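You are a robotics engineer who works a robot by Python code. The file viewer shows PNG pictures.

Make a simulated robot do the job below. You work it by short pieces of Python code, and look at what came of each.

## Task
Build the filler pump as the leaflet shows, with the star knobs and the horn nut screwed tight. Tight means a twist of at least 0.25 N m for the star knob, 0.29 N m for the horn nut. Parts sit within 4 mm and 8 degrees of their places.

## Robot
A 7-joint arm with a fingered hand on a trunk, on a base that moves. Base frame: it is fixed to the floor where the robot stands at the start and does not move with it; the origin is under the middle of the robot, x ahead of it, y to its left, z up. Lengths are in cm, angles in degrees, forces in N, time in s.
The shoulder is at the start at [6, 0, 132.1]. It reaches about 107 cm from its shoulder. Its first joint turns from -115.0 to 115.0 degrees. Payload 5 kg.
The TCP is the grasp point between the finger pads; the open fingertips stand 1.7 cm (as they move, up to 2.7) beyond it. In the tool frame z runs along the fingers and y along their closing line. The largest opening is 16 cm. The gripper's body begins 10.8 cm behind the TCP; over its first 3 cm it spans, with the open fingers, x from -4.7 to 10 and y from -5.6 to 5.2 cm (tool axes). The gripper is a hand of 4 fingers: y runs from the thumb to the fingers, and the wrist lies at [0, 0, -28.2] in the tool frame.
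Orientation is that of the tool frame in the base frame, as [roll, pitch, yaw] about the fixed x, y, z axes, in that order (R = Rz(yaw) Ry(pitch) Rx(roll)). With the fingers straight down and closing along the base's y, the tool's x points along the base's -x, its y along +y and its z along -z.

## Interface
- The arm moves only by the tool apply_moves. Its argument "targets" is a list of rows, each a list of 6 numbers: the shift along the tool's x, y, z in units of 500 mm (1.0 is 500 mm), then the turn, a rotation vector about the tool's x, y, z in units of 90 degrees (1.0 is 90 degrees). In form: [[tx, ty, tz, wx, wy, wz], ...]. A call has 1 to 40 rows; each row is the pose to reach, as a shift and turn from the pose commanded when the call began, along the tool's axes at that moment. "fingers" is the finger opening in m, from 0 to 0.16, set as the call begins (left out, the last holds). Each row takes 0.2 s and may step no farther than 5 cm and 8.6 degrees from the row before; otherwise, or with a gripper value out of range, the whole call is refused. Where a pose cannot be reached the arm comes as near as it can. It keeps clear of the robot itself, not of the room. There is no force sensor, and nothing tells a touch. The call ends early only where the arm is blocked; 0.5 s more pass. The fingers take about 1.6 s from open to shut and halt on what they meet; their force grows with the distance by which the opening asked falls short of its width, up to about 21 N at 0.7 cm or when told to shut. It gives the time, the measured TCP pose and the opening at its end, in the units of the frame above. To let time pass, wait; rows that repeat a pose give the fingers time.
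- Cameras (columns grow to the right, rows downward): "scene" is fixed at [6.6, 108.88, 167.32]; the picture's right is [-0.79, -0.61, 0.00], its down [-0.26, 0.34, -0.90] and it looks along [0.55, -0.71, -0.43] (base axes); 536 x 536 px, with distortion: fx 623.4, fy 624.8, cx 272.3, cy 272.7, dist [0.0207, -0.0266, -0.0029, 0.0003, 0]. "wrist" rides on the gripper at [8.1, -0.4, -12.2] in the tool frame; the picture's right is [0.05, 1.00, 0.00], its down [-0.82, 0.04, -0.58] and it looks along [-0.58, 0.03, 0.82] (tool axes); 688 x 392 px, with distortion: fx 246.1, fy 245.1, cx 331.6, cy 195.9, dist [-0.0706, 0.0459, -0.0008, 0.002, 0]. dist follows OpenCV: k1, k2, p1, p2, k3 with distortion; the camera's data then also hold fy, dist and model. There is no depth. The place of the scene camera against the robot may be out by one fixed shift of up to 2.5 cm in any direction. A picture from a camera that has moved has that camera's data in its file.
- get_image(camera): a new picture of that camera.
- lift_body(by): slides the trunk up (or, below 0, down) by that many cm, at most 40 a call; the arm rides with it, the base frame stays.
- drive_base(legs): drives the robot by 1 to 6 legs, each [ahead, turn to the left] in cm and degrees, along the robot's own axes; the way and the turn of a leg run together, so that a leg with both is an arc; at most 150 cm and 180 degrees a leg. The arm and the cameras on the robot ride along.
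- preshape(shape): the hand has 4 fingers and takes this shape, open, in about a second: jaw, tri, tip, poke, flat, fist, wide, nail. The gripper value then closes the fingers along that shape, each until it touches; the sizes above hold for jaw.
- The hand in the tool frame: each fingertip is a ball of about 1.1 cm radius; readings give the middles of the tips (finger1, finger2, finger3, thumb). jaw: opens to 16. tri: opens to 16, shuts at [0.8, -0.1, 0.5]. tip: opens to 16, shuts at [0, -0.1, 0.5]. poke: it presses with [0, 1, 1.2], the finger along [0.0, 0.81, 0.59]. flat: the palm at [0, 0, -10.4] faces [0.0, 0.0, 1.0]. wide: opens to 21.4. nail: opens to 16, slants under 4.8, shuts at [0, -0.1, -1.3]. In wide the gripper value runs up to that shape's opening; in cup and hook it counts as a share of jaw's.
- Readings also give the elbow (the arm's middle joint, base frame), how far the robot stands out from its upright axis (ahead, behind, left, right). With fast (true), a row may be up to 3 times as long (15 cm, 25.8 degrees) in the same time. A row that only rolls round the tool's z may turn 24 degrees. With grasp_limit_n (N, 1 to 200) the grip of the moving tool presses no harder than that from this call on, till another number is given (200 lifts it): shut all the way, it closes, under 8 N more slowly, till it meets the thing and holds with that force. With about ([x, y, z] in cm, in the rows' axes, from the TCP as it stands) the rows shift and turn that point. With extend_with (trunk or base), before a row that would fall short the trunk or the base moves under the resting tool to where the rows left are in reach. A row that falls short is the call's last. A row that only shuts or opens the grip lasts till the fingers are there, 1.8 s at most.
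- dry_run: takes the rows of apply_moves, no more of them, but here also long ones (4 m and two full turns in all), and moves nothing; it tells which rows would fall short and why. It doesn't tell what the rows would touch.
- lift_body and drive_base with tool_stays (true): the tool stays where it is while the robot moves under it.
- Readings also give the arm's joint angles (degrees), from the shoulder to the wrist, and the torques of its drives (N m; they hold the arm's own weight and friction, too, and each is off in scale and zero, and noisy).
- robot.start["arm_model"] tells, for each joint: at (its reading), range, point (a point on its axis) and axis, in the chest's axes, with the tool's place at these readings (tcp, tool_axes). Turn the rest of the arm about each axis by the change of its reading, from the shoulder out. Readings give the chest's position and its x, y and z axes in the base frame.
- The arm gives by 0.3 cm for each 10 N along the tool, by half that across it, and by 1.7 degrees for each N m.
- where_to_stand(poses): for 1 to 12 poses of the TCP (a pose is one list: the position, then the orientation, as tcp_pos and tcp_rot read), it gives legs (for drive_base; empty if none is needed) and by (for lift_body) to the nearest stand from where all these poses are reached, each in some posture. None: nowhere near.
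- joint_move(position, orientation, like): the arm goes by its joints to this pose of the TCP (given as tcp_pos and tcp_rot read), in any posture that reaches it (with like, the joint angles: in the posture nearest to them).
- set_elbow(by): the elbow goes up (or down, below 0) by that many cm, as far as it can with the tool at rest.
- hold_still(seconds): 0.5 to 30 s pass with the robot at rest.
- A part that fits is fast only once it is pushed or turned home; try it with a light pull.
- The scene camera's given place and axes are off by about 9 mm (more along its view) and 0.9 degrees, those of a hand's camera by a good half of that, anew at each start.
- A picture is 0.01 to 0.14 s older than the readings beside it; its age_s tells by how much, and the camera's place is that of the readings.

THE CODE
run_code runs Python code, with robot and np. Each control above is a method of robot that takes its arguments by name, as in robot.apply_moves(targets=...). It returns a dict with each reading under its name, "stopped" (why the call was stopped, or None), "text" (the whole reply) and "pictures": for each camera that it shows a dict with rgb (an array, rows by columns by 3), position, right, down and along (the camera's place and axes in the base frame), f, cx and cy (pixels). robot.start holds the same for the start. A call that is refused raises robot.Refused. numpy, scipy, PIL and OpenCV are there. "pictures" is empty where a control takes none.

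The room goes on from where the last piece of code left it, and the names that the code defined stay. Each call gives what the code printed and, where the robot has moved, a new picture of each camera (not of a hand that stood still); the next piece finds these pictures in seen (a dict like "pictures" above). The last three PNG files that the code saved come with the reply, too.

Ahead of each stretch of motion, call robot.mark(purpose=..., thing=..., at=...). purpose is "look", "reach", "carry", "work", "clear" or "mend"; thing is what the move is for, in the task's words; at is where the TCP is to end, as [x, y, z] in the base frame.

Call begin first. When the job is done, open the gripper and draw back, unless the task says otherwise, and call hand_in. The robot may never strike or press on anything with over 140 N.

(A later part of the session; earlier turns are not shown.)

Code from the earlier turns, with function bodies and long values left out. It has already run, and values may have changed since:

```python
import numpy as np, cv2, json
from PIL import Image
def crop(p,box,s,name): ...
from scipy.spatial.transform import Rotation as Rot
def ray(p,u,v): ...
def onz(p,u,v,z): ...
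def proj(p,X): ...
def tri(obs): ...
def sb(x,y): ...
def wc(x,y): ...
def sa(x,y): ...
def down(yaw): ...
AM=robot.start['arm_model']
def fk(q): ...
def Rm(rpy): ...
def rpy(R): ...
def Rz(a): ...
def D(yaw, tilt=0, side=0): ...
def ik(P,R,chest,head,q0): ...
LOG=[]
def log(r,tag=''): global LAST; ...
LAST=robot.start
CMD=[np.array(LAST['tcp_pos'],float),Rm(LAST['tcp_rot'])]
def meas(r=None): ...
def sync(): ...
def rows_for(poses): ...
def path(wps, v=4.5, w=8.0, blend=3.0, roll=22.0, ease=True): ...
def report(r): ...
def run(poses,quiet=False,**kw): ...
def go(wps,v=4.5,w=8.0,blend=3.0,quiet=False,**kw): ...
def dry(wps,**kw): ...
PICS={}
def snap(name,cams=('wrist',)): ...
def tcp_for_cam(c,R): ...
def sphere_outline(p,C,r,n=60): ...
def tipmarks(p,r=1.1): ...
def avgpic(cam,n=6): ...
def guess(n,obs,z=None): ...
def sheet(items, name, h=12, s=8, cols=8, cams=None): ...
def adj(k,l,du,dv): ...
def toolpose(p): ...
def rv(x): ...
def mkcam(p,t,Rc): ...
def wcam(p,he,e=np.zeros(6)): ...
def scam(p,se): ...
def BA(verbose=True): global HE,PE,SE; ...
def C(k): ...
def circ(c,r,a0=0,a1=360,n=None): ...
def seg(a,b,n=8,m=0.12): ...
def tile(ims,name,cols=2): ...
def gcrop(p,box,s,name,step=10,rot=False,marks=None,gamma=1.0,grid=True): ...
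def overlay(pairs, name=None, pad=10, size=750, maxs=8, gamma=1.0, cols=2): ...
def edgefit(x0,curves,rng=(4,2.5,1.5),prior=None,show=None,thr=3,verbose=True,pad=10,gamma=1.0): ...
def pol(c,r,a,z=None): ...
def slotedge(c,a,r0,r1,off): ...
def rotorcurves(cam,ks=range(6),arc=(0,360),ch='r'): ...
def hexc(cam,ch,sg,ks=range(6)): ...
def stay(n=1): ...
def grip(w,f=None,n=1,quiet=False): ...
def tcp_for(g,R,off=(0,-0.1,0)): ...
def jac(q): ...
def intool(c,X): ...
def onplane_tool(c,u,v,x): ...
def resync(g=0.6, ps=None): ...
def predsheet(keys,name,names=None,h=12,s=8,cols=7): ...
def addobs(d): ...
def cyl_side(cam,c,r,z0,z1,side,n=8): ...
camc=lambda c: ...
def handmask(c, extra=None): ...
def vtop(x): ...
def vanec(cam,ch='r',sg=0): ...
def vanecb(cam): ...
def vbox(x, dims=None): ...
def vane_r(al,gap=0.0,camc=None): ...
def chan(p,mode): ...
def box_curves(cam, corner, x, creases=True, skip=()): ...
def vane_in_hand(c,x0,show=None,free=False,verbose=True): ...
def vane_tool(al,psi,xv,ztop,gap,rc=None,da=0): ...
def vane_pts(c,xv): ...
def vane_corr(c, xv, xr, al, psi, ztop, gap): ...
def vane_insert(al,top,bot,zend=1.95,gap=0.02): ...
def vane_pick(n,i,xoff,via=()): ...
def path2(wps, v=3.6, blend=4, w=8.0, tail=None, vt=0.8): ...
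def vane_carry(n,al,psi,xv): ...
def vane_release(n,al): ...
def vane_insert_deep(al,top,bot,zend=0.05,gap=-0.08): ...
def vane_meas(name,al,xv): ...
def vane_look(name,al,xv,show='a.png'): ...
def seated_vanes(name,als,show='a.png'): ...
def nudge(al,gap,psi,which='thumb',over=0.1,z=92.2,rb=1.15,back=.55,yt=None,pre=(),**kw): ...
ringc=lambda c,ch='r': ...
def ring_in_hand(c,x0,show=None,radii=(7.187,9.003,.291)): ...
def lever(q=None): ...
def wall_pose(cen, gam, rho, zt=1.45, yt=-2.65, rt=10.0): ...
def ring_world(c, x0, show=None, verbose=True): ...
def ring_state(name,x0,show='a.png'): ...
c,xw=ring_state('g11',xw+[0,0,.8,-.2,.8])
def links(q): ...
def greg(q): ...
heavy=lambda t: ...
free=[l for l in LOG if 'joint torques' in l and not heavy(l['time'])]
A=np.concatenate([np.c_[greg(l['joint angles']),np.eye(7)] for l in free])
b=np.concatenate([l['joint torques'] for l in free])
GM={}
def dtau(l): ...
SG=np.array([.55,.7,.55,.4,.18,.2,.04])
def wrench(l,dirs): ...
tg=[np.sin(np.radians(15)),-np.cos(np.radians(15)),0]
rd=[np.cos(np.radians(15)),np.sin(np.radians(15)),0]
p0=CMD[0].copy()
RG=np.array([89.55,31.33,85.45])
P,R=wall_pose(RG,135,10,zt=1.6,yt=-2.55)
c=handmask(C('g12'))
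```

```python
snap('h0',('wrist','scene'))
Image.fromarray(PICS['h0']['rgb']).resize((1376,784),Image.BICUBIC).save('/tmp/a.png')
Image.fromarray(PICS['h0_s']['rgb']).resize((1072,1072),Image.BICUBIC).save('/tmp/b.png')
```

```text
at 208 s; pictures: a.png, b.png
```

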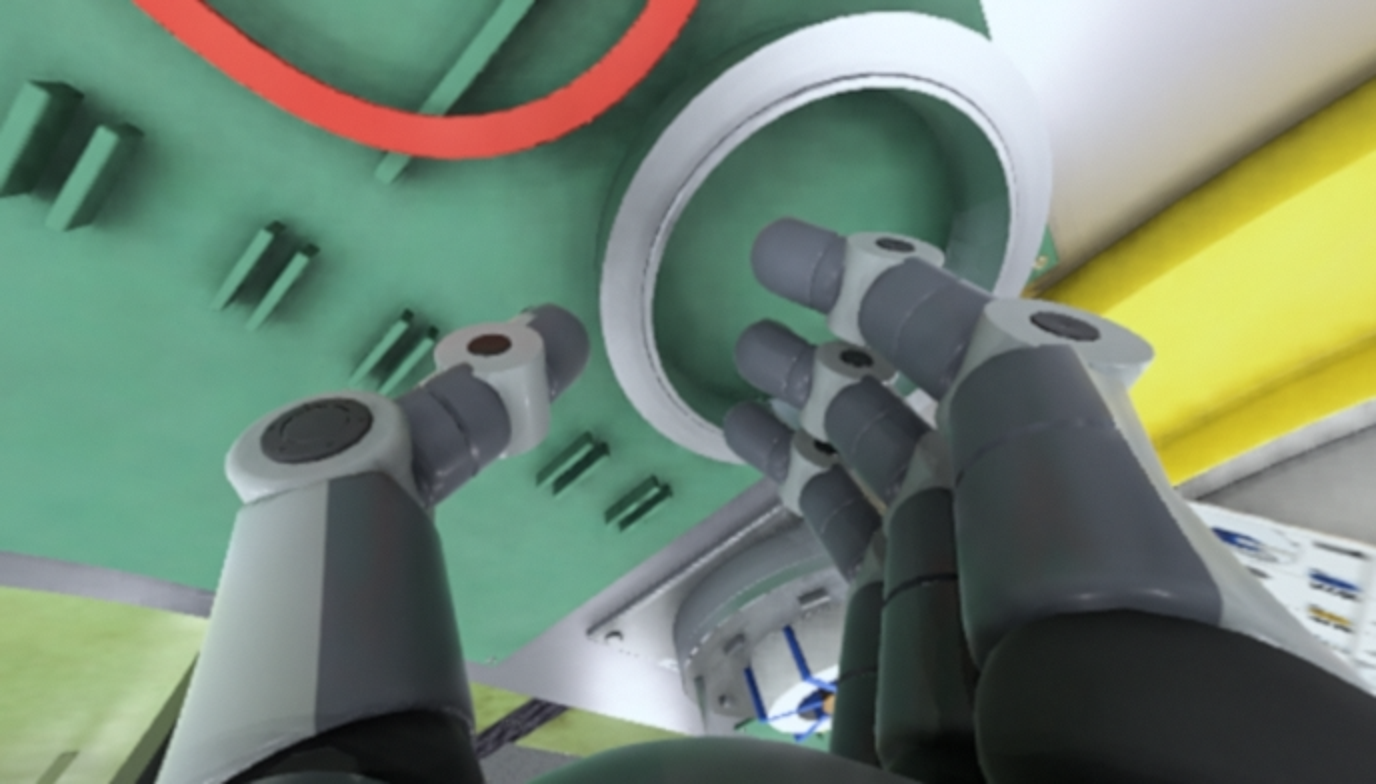

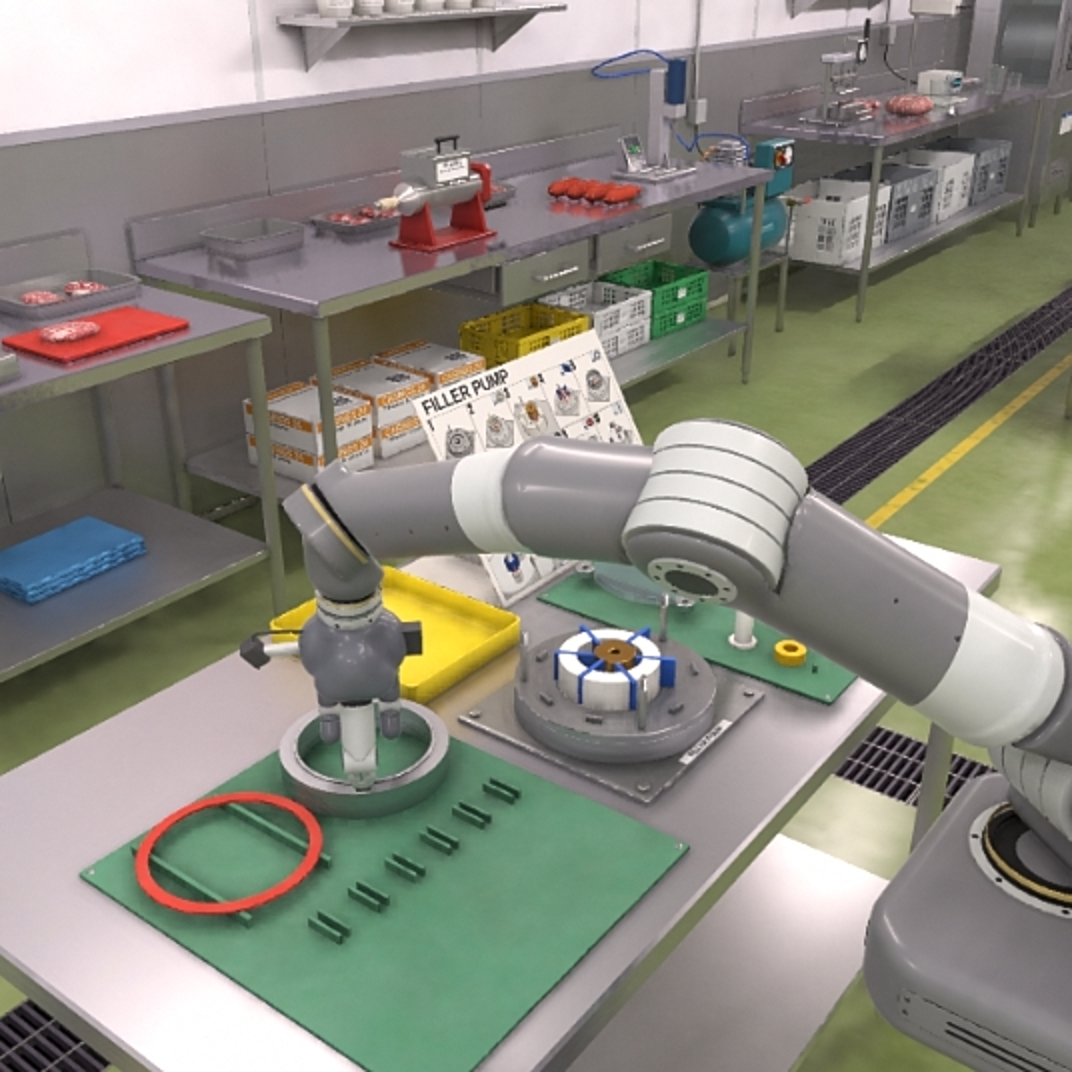

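```python
RG=np.array([89.47,31.27,85.45])
P,R=wall_pose(RG,135,10,zt=1.6,yt=-2.55)
print(P, CMD[0])
robot.mark(purpose='reach',thing='ring',at=P.tolist())
run(path2([(P+[0,0,1.5],R),(P,R)],v=2.0,blend=2,vt=0.6))
grip(0)
c,xr=ring_state('rw2',[89.47,31.27,89.1,0,0])
print(dtau(LAST))
```

```text
[84.13 36.61 87.89] [84.21 36.67 93.09]
t 209.3 tcp [84.14 36.62 88.08] rot [169.7   0.   45.2] err [0.01 0.01 0.19] [-0.21 -0.21  0.2 ] w 4.26 stop None
   q [-52.  54. -52.  85.  21.  65.  21.] tq [  1.34 -27.78  -8.07  -9.21  -0.52  -0.66  -0.03] chest [15.66, 19.51, 110.23]
t 210.8 tcp [84.25 36.54 88.  ] rot [169.7   0.   45.2] err [ 0.12 -0.07  0.11] [-0.21 -0.21  0.2 ] w 2.33 stop None
   q [-52.  54. -52.  85.  21.  64.  21.] tq [ -0.05 -29.35  -8.53  -9.12  -0.49  -0.32   0.07] chest [15.69, 19.51, 110.22]
   tips [[3.05, 2.11, 0.76], [0.07, 1.15, 0.64], [-3.04, 1.92, 0.78], [-0.01, -2.8, 0.38]]
fit [89.459, 31.228, 89.166, -0.086, 0.065] n [29, 37] med 0.11
  ring centre [89.46 31.23 89.17] tilt [-0.09  0.07]
   [3.05, 2.11, 0.76] 6.15 2.08
   [0.07, 1.15, 0.64] 6.24 2.02
   [-3.04, 1.92, 0.78] 6.2 2.01
   [-0.01, -2.8, 0.38] 10.17 1.57
[-0.6  -0.91  0.62  0.48  0.03  0.08  0.05]
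at 211 s; pictures: scene, wrist, a.png
```

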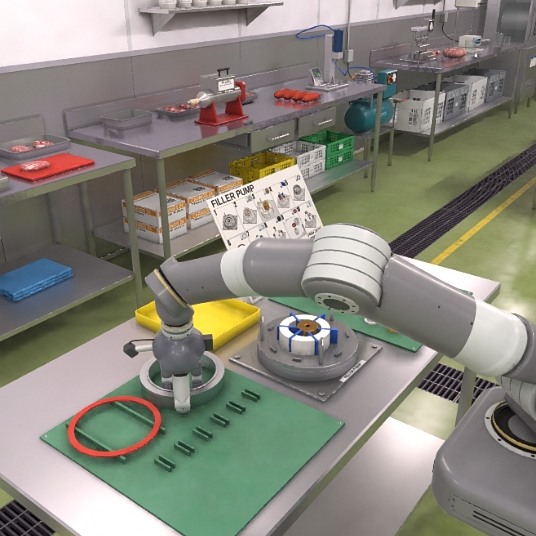

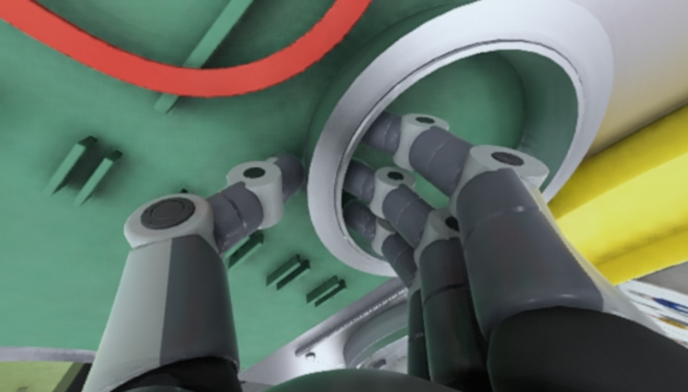

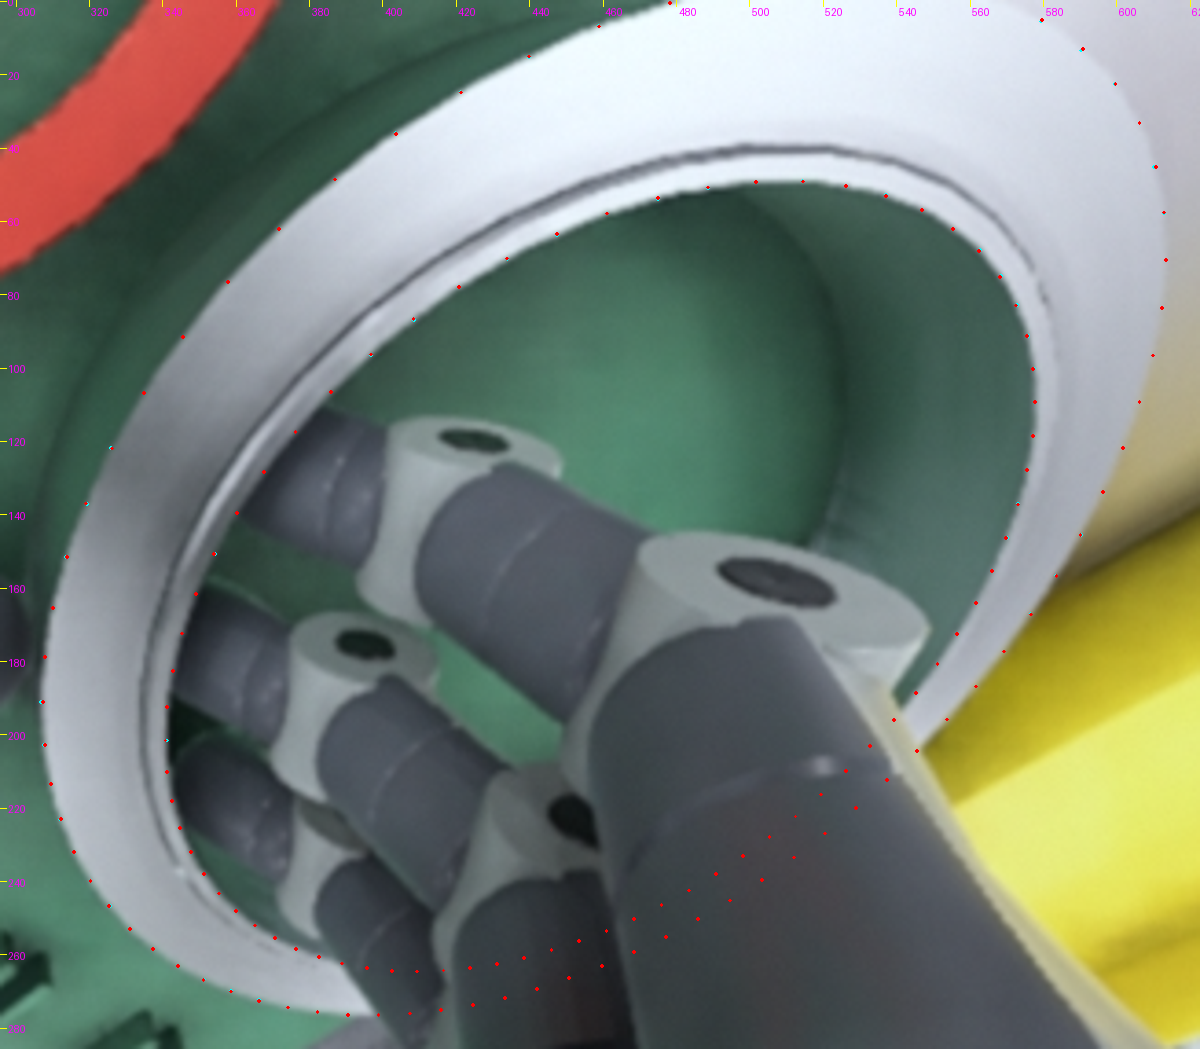

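```python
goff=np.array([0,-0.8,0.5])
G0=CMD[0]+CMD[1]@goff
def gp(G,gam,rho):
    R=wall_pose(RG,gam,rho)[1];return np.array(G)-R@goff,R
wps=[gp(G0+[0,0,0.8],135,13),gp(G0+[0,0,1.3],135,24),gp(G0+[0,0,1.6],135,37)]
robot.mark(purpose='carry',thing='ring',at=wps[-1][0].tolist())
go(wps,v=0.6,w=4.0,blend=0.6)
c,xr=ring_state('rw3',[89.3,31.4,89.9,3,3])
print(dtau(LAST), wrench(LAST,[[0,0,1,0,0,0],[0,0,0,1,1,0]]))
```

```text
t 213.2 tcp [83.8  36.86 89.92] rot [143.7  -0.2  45.1] err [-0.07 -0.01  0.18] [0.64 0.35 0.1 ] w 2.07 stop None
   q [-74.  63. -66.  96.  20.  46.  42.] tq [  0.42 -29.69 -16.53  -9.48  -1.97  -1.82  -0.06] chest [15.75, 19.67, 110.19]
fit [89.267, 30.972, 89.316, 5.191, 1.698] n [11, 18] med 0.21
  ring centre [89.27 30.97 89.32] tilt [5.19 1.7 ]
   [2.96, 2.02, 0.65] 6.92 4.2
   [-0.01, 1.14, 0.73] 6.72 3.68
   [-2.96, 1.82, 0.84] 6.69 4.16
   [-0.11, -2.64, 0.17] 9.93 1.62
[-0.13 -4.97 -3.98 -1.58 -1.24 -0.94 -0.16] (array([ 9.63, -0.05]), array([1.02, 0.21]))
at 213 s; pictures: scene, wrist, a.png
```

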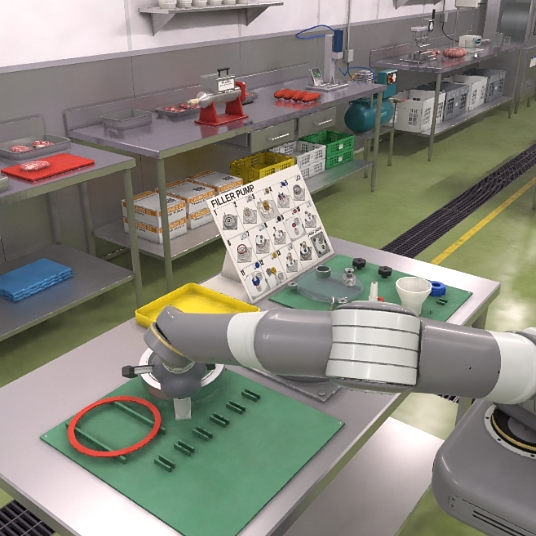

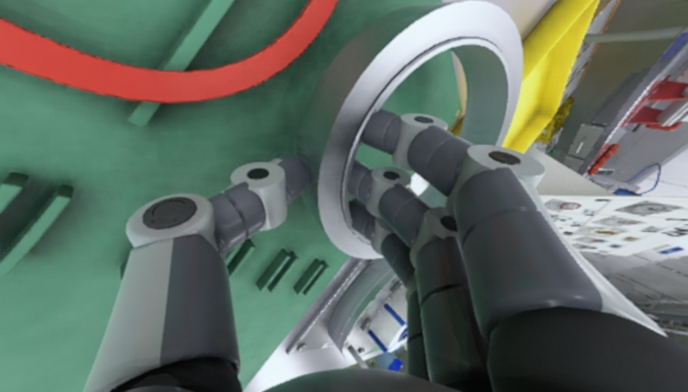

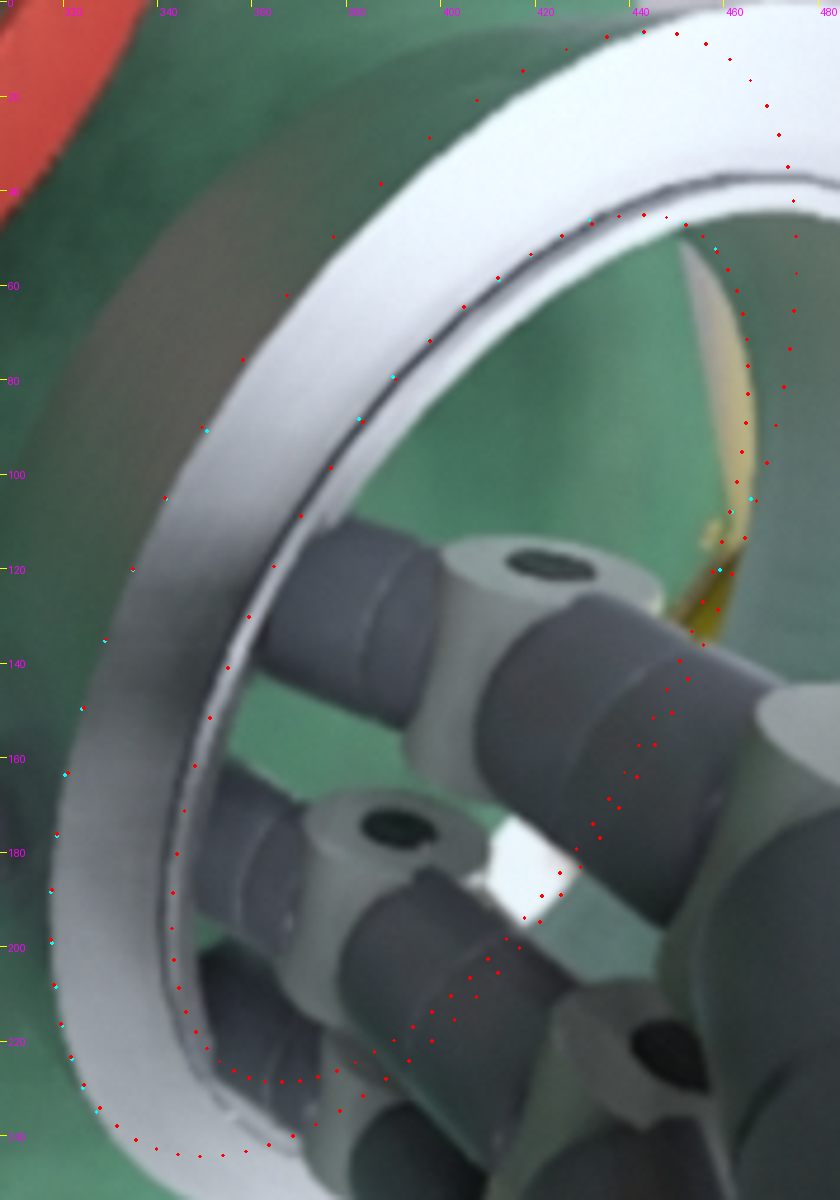

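```python
c=handmask(C('rw3'));t,Rt=c['tool']
def ring_guess(G,gam,tilt,zg):
    # pinch point G on wall at height zg above underside; tilt>0 = far side up
    u=np.array([np.cos(np.radians(gam)),np.sin(np.radians(gam)),0]);ax=np.cross(u,[0,0,1])*-1
    Rr=Rot.from_rotvec(np.radians(tilt)*ax).as_matrix()
    if (Rr@-u)[2]*tilt<0: ax=-ax;Rr=Rr.T
    cen=G+Rr@(-u*8.15+np.array([0,0,3.65-zg]))
    return np.r_[cen,(ax*tilt)[:2]]
G=t+Rt@goff
for tl in (4,8,12,16):
    x0=ring_guess(G,135,tl,1.8);x=ring_world(c,x0)
    print(tl,x0,x)
```

```text
fit [89.086, 31.408, 91.716, -5.819, -4.796] n [27, 36] med 0.1
4 [89.17 31.43 91.38 -2.83 -2.83] [89.09 31.41 91.72 -5.82 -4.8 ]
fit [89.087, 31.407, 91.715, -5.822, -4.801] n [27, 36] med 0.1
8 [89.04 31.56 91.93 -5.66 -5.66] [89.09 31.41 91.71 -5.82 -4.8 ]
fit [89.053, 31.604, 92.423, -9.67, -6.862] n [10, 28] med 0.39
12 [88.88 31.72 92.47 -8.49 -8.49] [89.05 31.6  92.42 -9.67 -6.86]
fit [89.061, 31.895, 92.834, -9.654, -9.067] n [6, 24] med 0.22
16 [ 88.69  31.91  92.99 -11.31 -11.31] [89.06 31.89 92.83 -9.65 -9.07]
at 213 s; pictures: none, as the robot has not moved
```

```python
c,xr=ring_state('rw3',[89.09,31.41,91.72,-5.82,-4.8])
t,Rt=c['tool']
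# ring pose in tool frame
Rr=rv([xr[3],xr[4],0]);cen_t=Rt.T@(xr[:3]-t);n_t=Rt.T@Rr[:,2]
print('cen_t',cen_t,'n_t',n_t,'rel',np.degrees(np.arccos(-n_t[2])))
```

```text
fit [89.088, 31.405, 91.713, -5.82, -4.805] n [27, 36] med 0.1
  ring centre [89.09 31.41 91.71] tilt [-5.82 -4.8 ]
   [2.96, 2.02, 0.65] 6.47 3.24
   [-0.01, 1.14, 0.73] 6.44 2.7
   [-2.96, 1.82, 0.84] 6.46 2.88
   [-0.11, -2.64, 0.17] 10.02 1.37
cen_t [-0.08  7.24  3.  ] n_t [ 0.02  0.48 -0.88] rel 28.808909647296872
at 213 s; pictures: a.png
```

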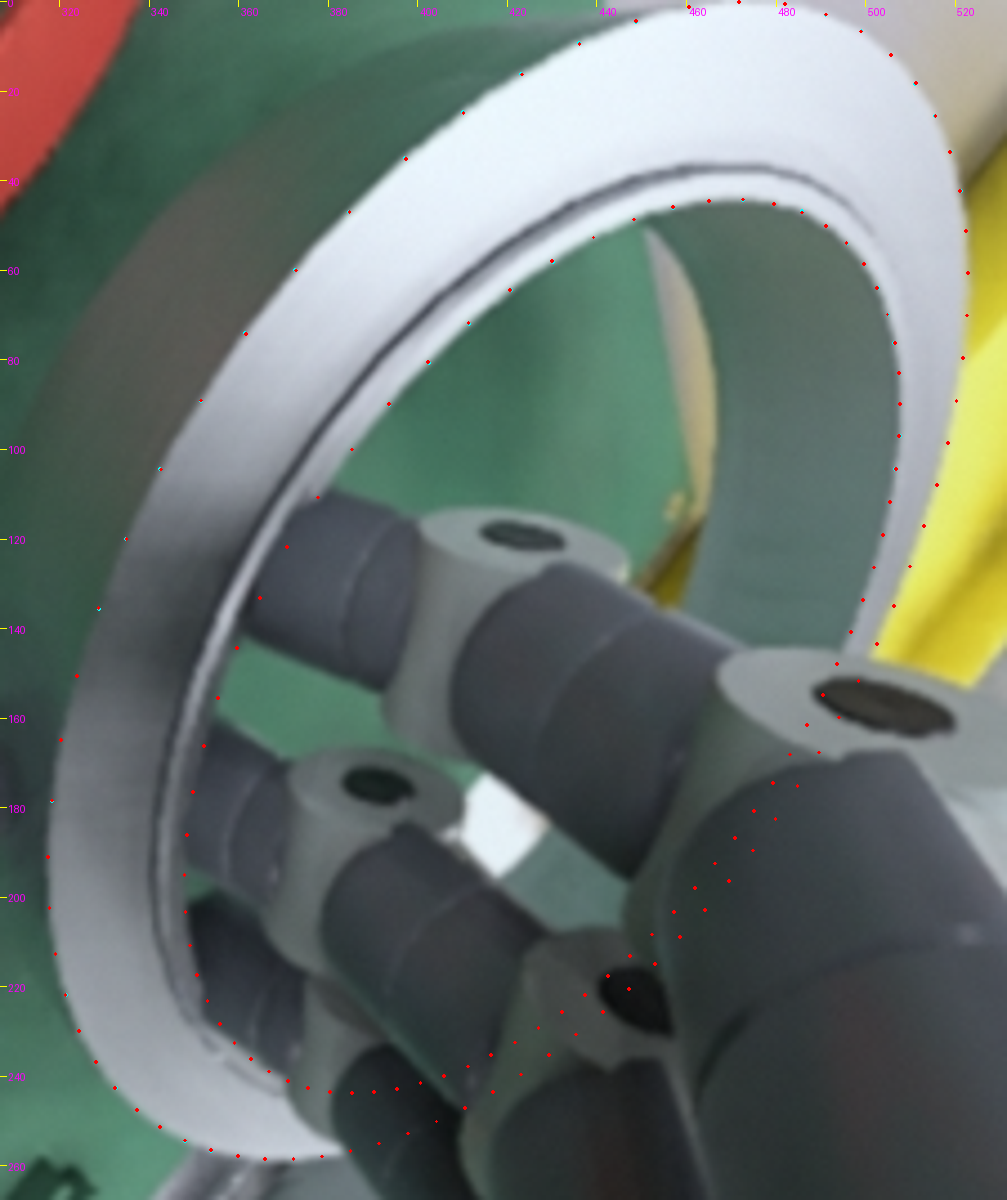

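```python
R_level=Rr.T@Rt
def ringpose(cen,gam,tilt=0.0):
    u=np.array([np.cos(np.radians(gam)),np.sin(np.radians(gam)),0]);ax=np.cross([0,0,1],u)
    R=Rot.from_rotvec(np.radians(tilt)*ax).as_matrix()@Rz(gam-135)@R_level
    return np.array(cen,float)-R@cen_t,R
print(ringpose(xr[:3],135,7.5),CMD)
# fingers sag a little against the command: keep the present command offset
dP=CMD[0]-t;dRt=Rt.T@CMD[1]
def ringcmd(cen,gam,tilt=0.0):
    p,R=ringpose(cen,gam,tilt);return p+dP*0,R@dRt
print(dP,np.degrees(Rot.from_matrix(dRt).as_rotvec()))
wps=[ringcmd([88.5,30.5,99],132,5),ringcmd([85.5,25,102],122,3),ringcmd([76,7.5,102],93,0.5),ringcmd([74.66,5.25,100.8],90,0)]
ps=path(wps,v=1.9,w=3.0,blend=4)
print(len(ps),robot.dry_run(targets=rows_for(ps))['text'])
q=np.array(LAST['joint angles']);
for p,R in ps[::4]+[ps[-1],ringcmd([74.66,5.25,94.8],90,0)]:
    q,e=ik(p,R,np.array(LAST['chest position']),-0.5,q);print(p,q.round(0),round(e,2))
```

```text
(array([83.77, 36.85, 89.84]), array([[ 0.71,  0.56,  0.43],
       [ 0.71, -0.58, -0.41],
       [ 0.02,  0.59, -0.81]])) [array([83.87, 36.87, 89.74]), array([[ 0.71,  0.56,  0.43],
       [ 0.71, -0.56, -0.43],
       [-0.  ,  0.6 , -0.8 ]])]
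[ 0.11  0.03 -0.1 ] [-0.69 -0.22 -0.04]
21 every row is in reach
fingertips at the last pose, as now bent (base frame): [[77.7, 10.9, 100.4], [74.7, 11.7, 99.9], [71.7, 11.0, 100.2], [74.8, 15.2, 98.5]]
[83.84 36.83 90.22] [-31.  39.  -0.  96. -66.  56.  98.] 0.0
[83.36 36.08 97.  ] [-30.  33.   0.  94. -60.  62.  88.] 0.0
[ 81.25  30.95 100.65] [-26.  28.  -0.  95. -57.  70.  86.] 0.0
[ 78.92  24.39 100.88] [-20.  26.   0.  98. -56.  72.  90.] 0.0
[ 76.58  17.8  101.02] [-14.  24.  -0. 100. -55.  75.  93.] 0.0
[74.75 13.04 99.94] [ -8.  23.  -0. 102. -54.  74.  95.] 0.0
[74.75 13.04 99.94] [ -8.  23.  -0. 102. -54.  74.  95.] 0.0
[74.75 13.04 93.94] [ -8.  28.   0. 105. -54.  66. 103.] 0.0
at 213 s; pictures: scene, wrist
```

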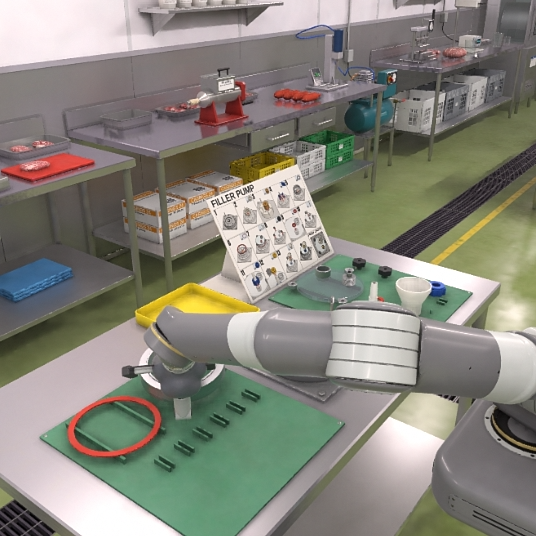

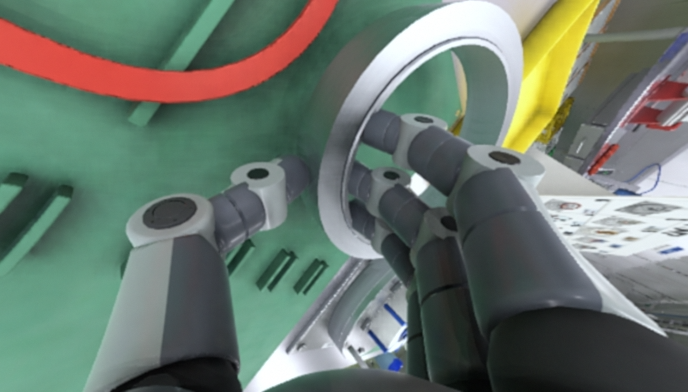

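```python
def ringnow(name,show='a.png'):
    global cen_t2,n_t2
    snap(name,('wrist','scene'));c=handmask(C(name));t,Rt=c['tool']
    n=Rt@n_t2;x0=np.r_[t+Rt@cen_t2,np.degrees(np.cross([0,0,1],n))[:2]]
    x=ring_world(c,x0,show);Rr=rv([x[3],x[4],0])
    cen_t2=Rt.T@(x[:3]-t);n_t2=Rt.T@Rr[:,2]
    print('  ring',x,'cen_t',cen_t2,'n_t',n_t2,'rel',np.degrees(np.arccos(-n_t2[2])).round(1))
    for tp in LAST['fingertips']:
        X=Rr.T@(t+Rt@np.array(tp)-x[:3])+[0,0,3.65];print('  ',tp,np.hypot(*X[:2]).round(2),X[2].round(2))
    return c,x
cen_t2,n_t2=cen_t.copy(),n_t.copy()
robot.mark(purpose='carry',thing='ring',at=ringcmd([74.66,5.25,100.8],90,0)[0].tolist())
go([ringcmd([88.9,31.1,95.5],134,5)],v=1.5,w=3.0,blend=3)
c,xr=ringnow('rw4');print(LAST['elbow'])
```

```text
t 214.6 tcp [83.77 36.73 94.1 ] rot [145.3  -0.7  44.2] err [0.14 0.04 0.14] [-0.16 -0.14  0.18] w 2.02 stop None
   q [-74.  58. -69.  95.  16.  51.  40.] tq [  0.74 -28.47 -16.2  -10.52  -2.12  -2.02   0.03] chest [15.74, 19.71, 110.19]
fit [88.972, 31.186, 95.642, -4.478, -3.9] n [27, 34] med 0.1
  ring [88.97 31.19 95.64 -4.48 -3.9 ] cen_t [-0.1   7.22  3.  ] n_t [ 0.02  0.48 -0.88] rel 28.7
   [2.96, 2.02, 0.65] 6.47 3.27
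   [-0.07, 0.98, 0.74] 6.56 2.64
   [-3.01, 1.79, 0.9] 6.46 2.83
   [0.02, -2.61, 0.37] 9.89 1.24
[34.34, 50.8, 129.27]
at 215 s; pictures: scene, wrist, a.png
```

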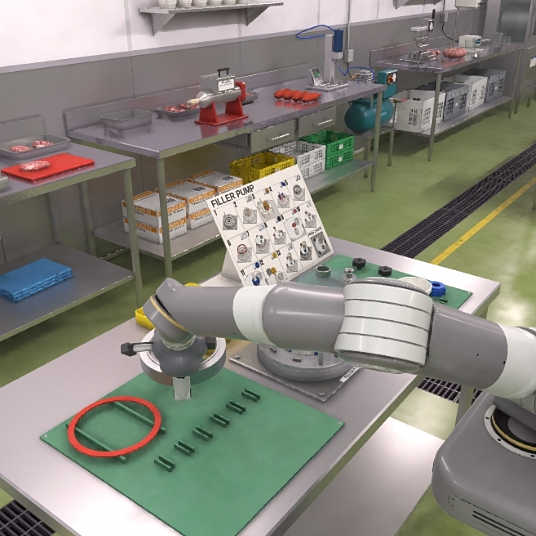

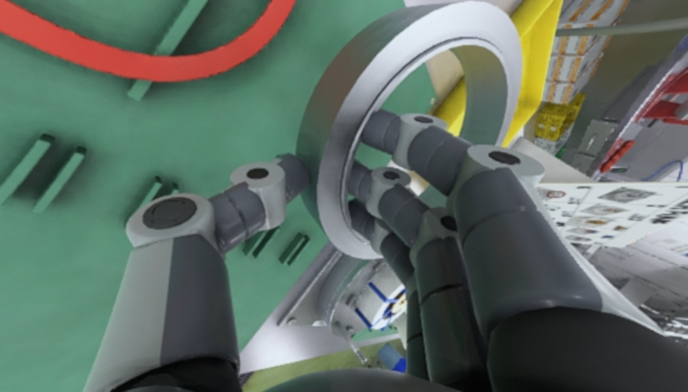

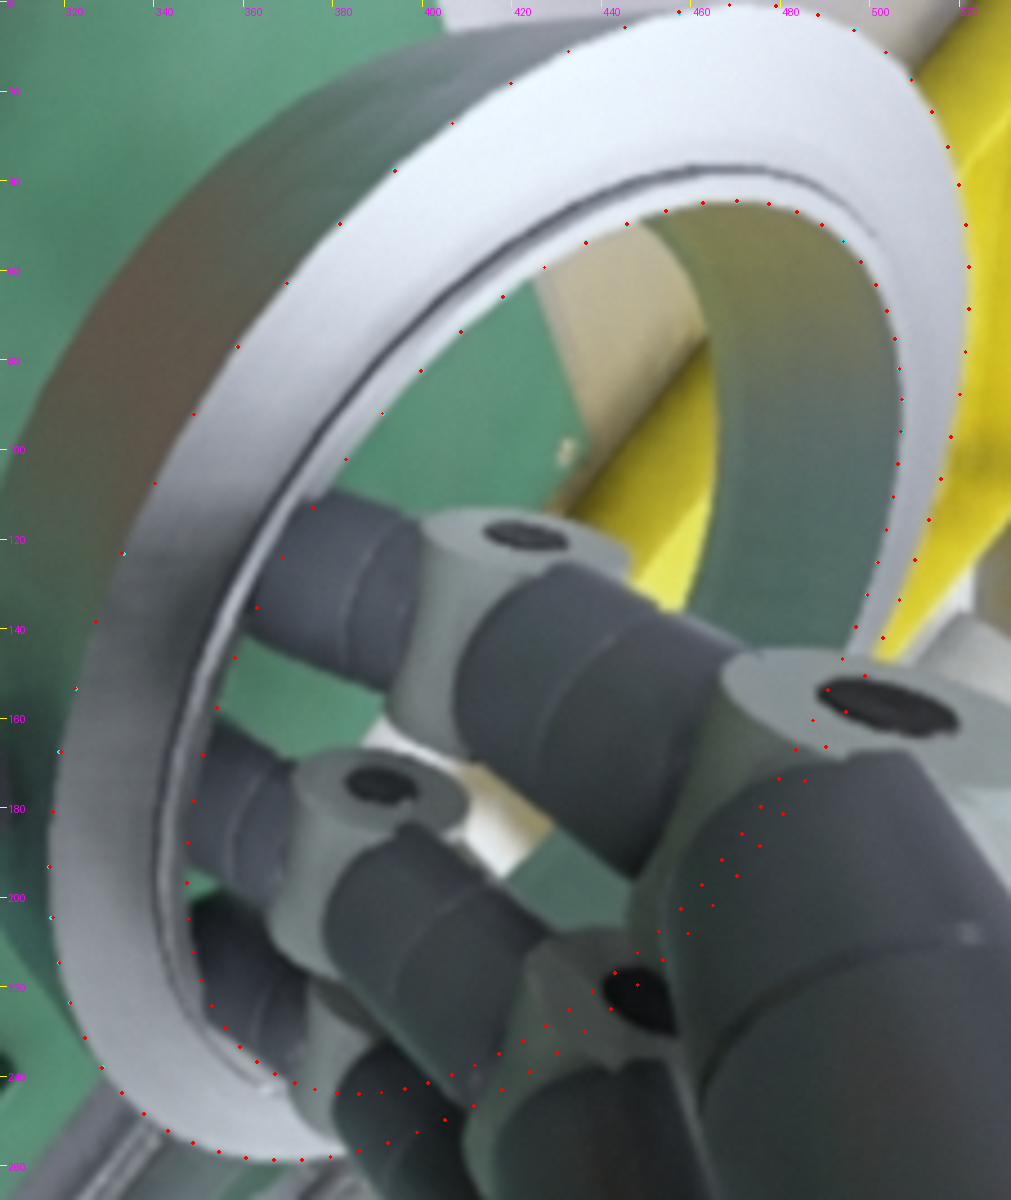

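```python
wps=[ringcmd([88.0,29.5,100.5],130,4),ringcmd([85,24,102],120,2.5),ringcmd([76,7.5,102],93,0),ringcmd([74.66,5.25,100.6],90,-0.5)]
go(wps,v=1.9,w=3.0,blend=4)
c,xr=ringnow('rw5');print(LAST['elbow'])
Image.fromarray(PICS['rw5']['rgb']).resize((1376,784),Image.BICUBIC).save('/tmp/b.png')
```

```text
t 218.9 tcp [74.76 12.97 99.88] rot [151.   -0.7  -0.3] err [ 0.01 -0.08  0.07] [-0.01  0.02 -0.25] w 0.01 stop None
   q [-61.  55. -81. 102.   9.  72.  46.] tq [  0.34 -22.41 -11.42  -8.65  -1.25  -0.59   0.03] chest [15.73, 19.62, 110.04]
fit [74.48, 5.612, 99.993, -2.631, -6.867] n [4, 3] med 0.08
  ring [74.48  5.61 99.99 -2.63 -6.87] cen_t [-0.24  6.51  3.45] n_t [-0.11  0.44 -0.89] rel 27.1
   [2.99, -0.45, 0.29] 8.27 3.04
   [-0.07, 0.98, 0.74] 6.16 3.6
   [-2.99, -0.27, 0.21] 8.0 3.83
   [0.0, -0.69, 0.18] 7.9 3.35
[40.81, 45.46, 132.07]
at 219 s; pictures: scene, wrist, a.png, b.png
```

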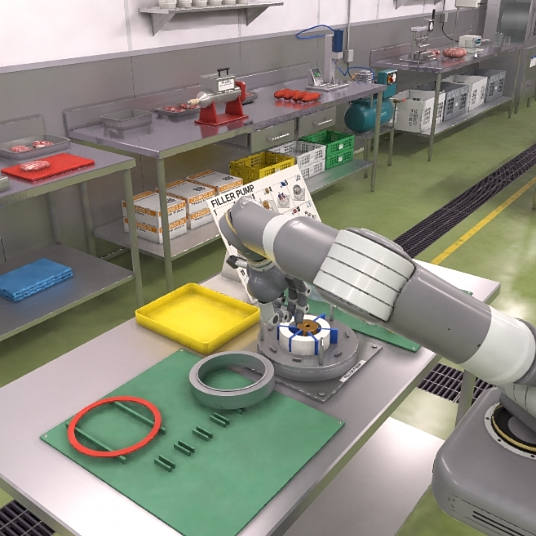

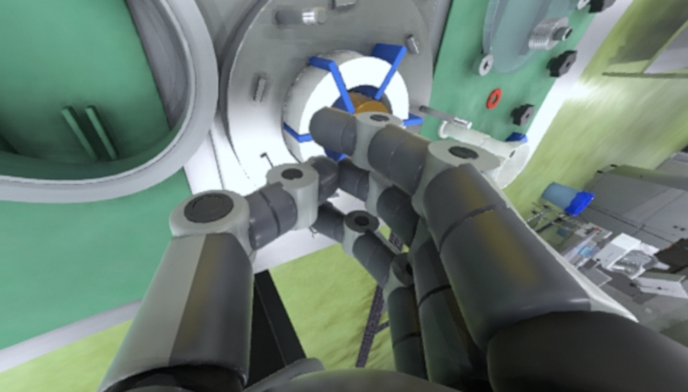

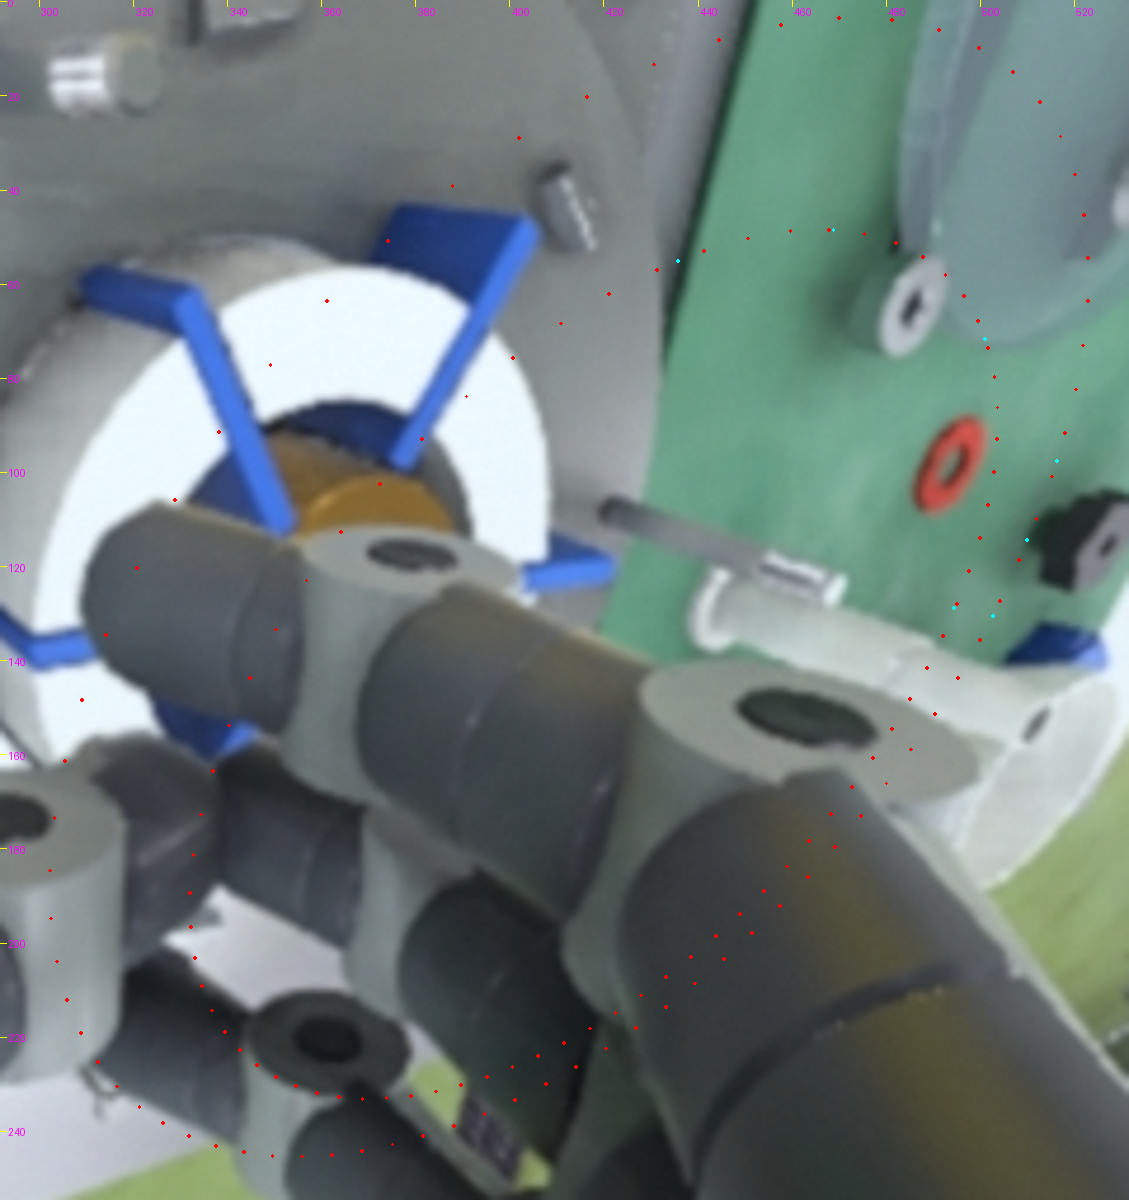

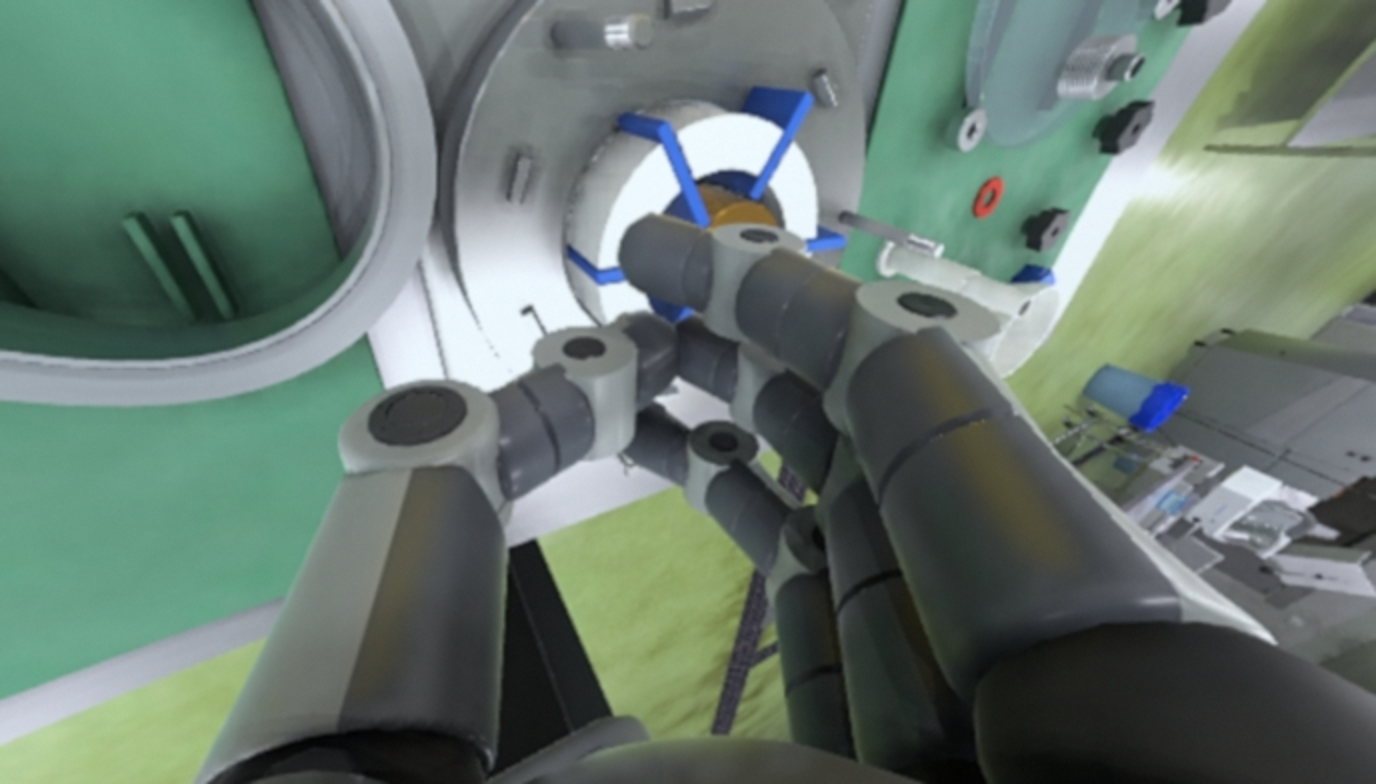

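```python
c=handmask(C('rw5'));cs=C('rw5_s')
gcrop(cs,(150,290,400,440),5,'a.png',10)
for uv in [(217,95),(100,201),(175,170),(205,30)]:
    print(onz(c,uv,89.8))
print(onz(cs,(232,372),90))
```

```text
Traceback (most recent call last):
  File "code100", line 4, in <module>
    print(onz(c,uv,89.8))
          ~~~^^^^^^^^^^^
TypeError: onz() missing 1 required positional argument: 'z'
at 219 s; pictures: a.png
```

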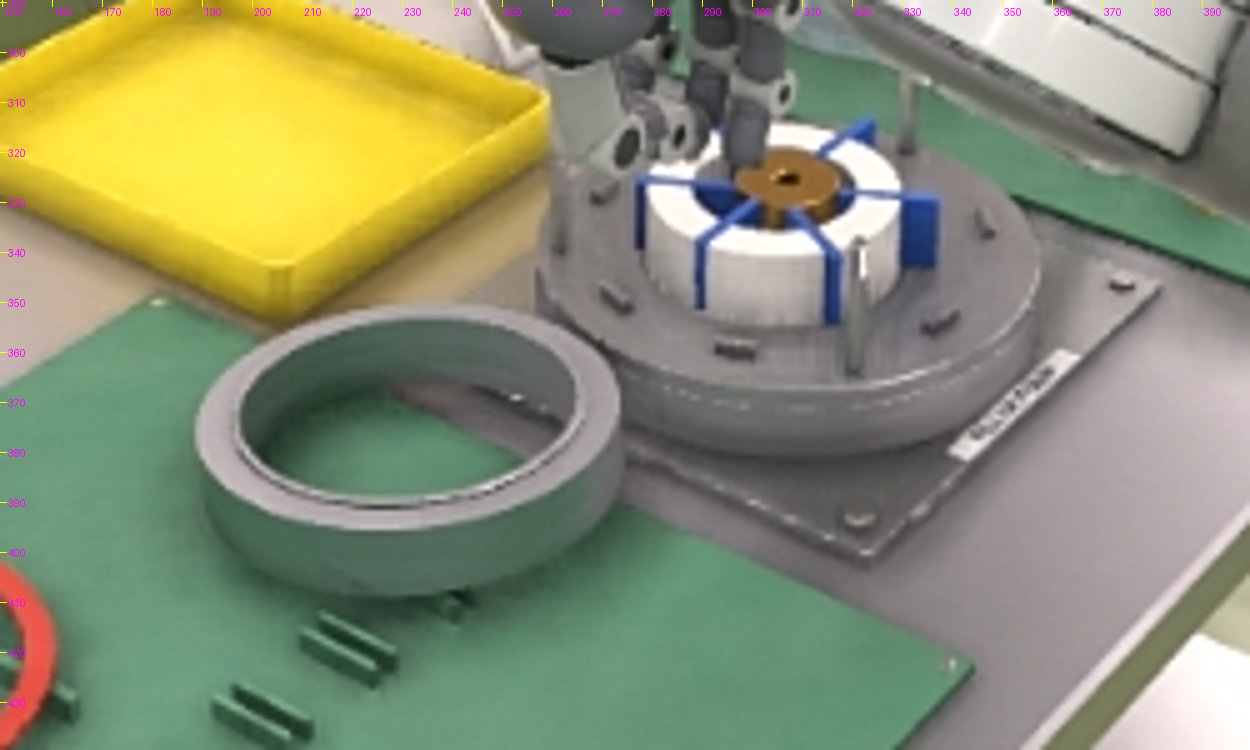

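```python
x0=np.r_[onz(cs,231,373,90),3,3];print(x0)
f=lambda r,dz:(lambda x:circ([0,0,-dz],r)@rv([x[3],x[4],0]).T+x[:3])
x0=np.array([x0[0],x0[1],90,2,2])
x=edgefit(x0,[(c,f(7.187,0),'r',1),(c,f(9.003,.291),'r',-1),(cs,f(7.187,0),'r',1),(cs,f(9.003,.291),'r',-1)],prior=[2,2,2,5,5],rng=(10,6,4,2.5,1.5),show='a.png')
xfall=x.copy()
for l in LOG[-8:]:
    print(l['time'],l['gripper_width'],l['fingertips'],dtau(l))
```

```text
[79.34 26.91 90.    3.    3.  ]
fit [80.172, 25.815, 89.764, 1.166, 4.169] n [29, 22, 72, 69] med 0.11
204.0 4.97 [[2.99, 3.1, 0.6], [-0.01, 3.08, 0.63], [-3.0, 3.16, 0.69], [0.09, -3.99, 0.31]] [-0.37  4.    0.45  3.15 -0.3   0.62 -0.02]
205.5 4.25 [[2.99, 3.1, 0.6], [-0.01, 3.08, 0.63], [-3.0, 3.16, 0.69], [-0.07, -3.49, 0.47]] [-0.07 -0.18  0.02 -0.49  0.01 -0.05 -0.01]
207.8 4.25 [[2.99, 3.1, 0.6], [-0.01, 3.08, 0.63], [-3.0, 3.16, 0.69], [0.0, -3.36, 0.46]] [ 0.55 -1.98  0.12  0.3  -0.01 -0.14 -0.07]
209.3 4.26 [[2.99, 3.1, 0.6], [-0.01, 3.08, 0.63], [-3.0, 3.16, 0.69], [0.0, -3.36, 0.46]] [ 0.79  0.62  1.08  0.41  0.   -0.26 -0.05]
210.8 2.33 [[3.05, 2.11, 0.76], [0.07, 1.15, 0.64], [-3.04, 1.92, 0.78], [-0.01, -2.8, 0.38]] [-0.6  -0.91  0.62  0.48  0.03  0.08  0.05]
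213.2 2.07 [[2.96, 2.02, 0.65], [-0.01, 1.14, 0.73], [-2.96, 1.82, 0.84], [-0.11, -2.64, 0.17]] [-0.13 -4.97 -3.98 -1.58 -1.24 -0.94 -0.16]
214.6 2.02 [[2.96, 2.02, 0.65], [-0.07, 0.98, 0.74], [-3.01, 1.79, 0.9], [0.02, -2.61, 0.37]] [ 0.19 -4.9  -4.04 -1.66 -1.36 -1.14 -0.06]
218.9 0.01 [[2.99, -0.45, 0.29], [-0.07, 0.98, 0.74], [-2.99, -0.27, 0.21], [0.0, -0.69, 0.18]] [-0.21  0.28 -0.23  0.63 -0.24  0.13 -0.05]
at 219 s; pictures: a.png
```

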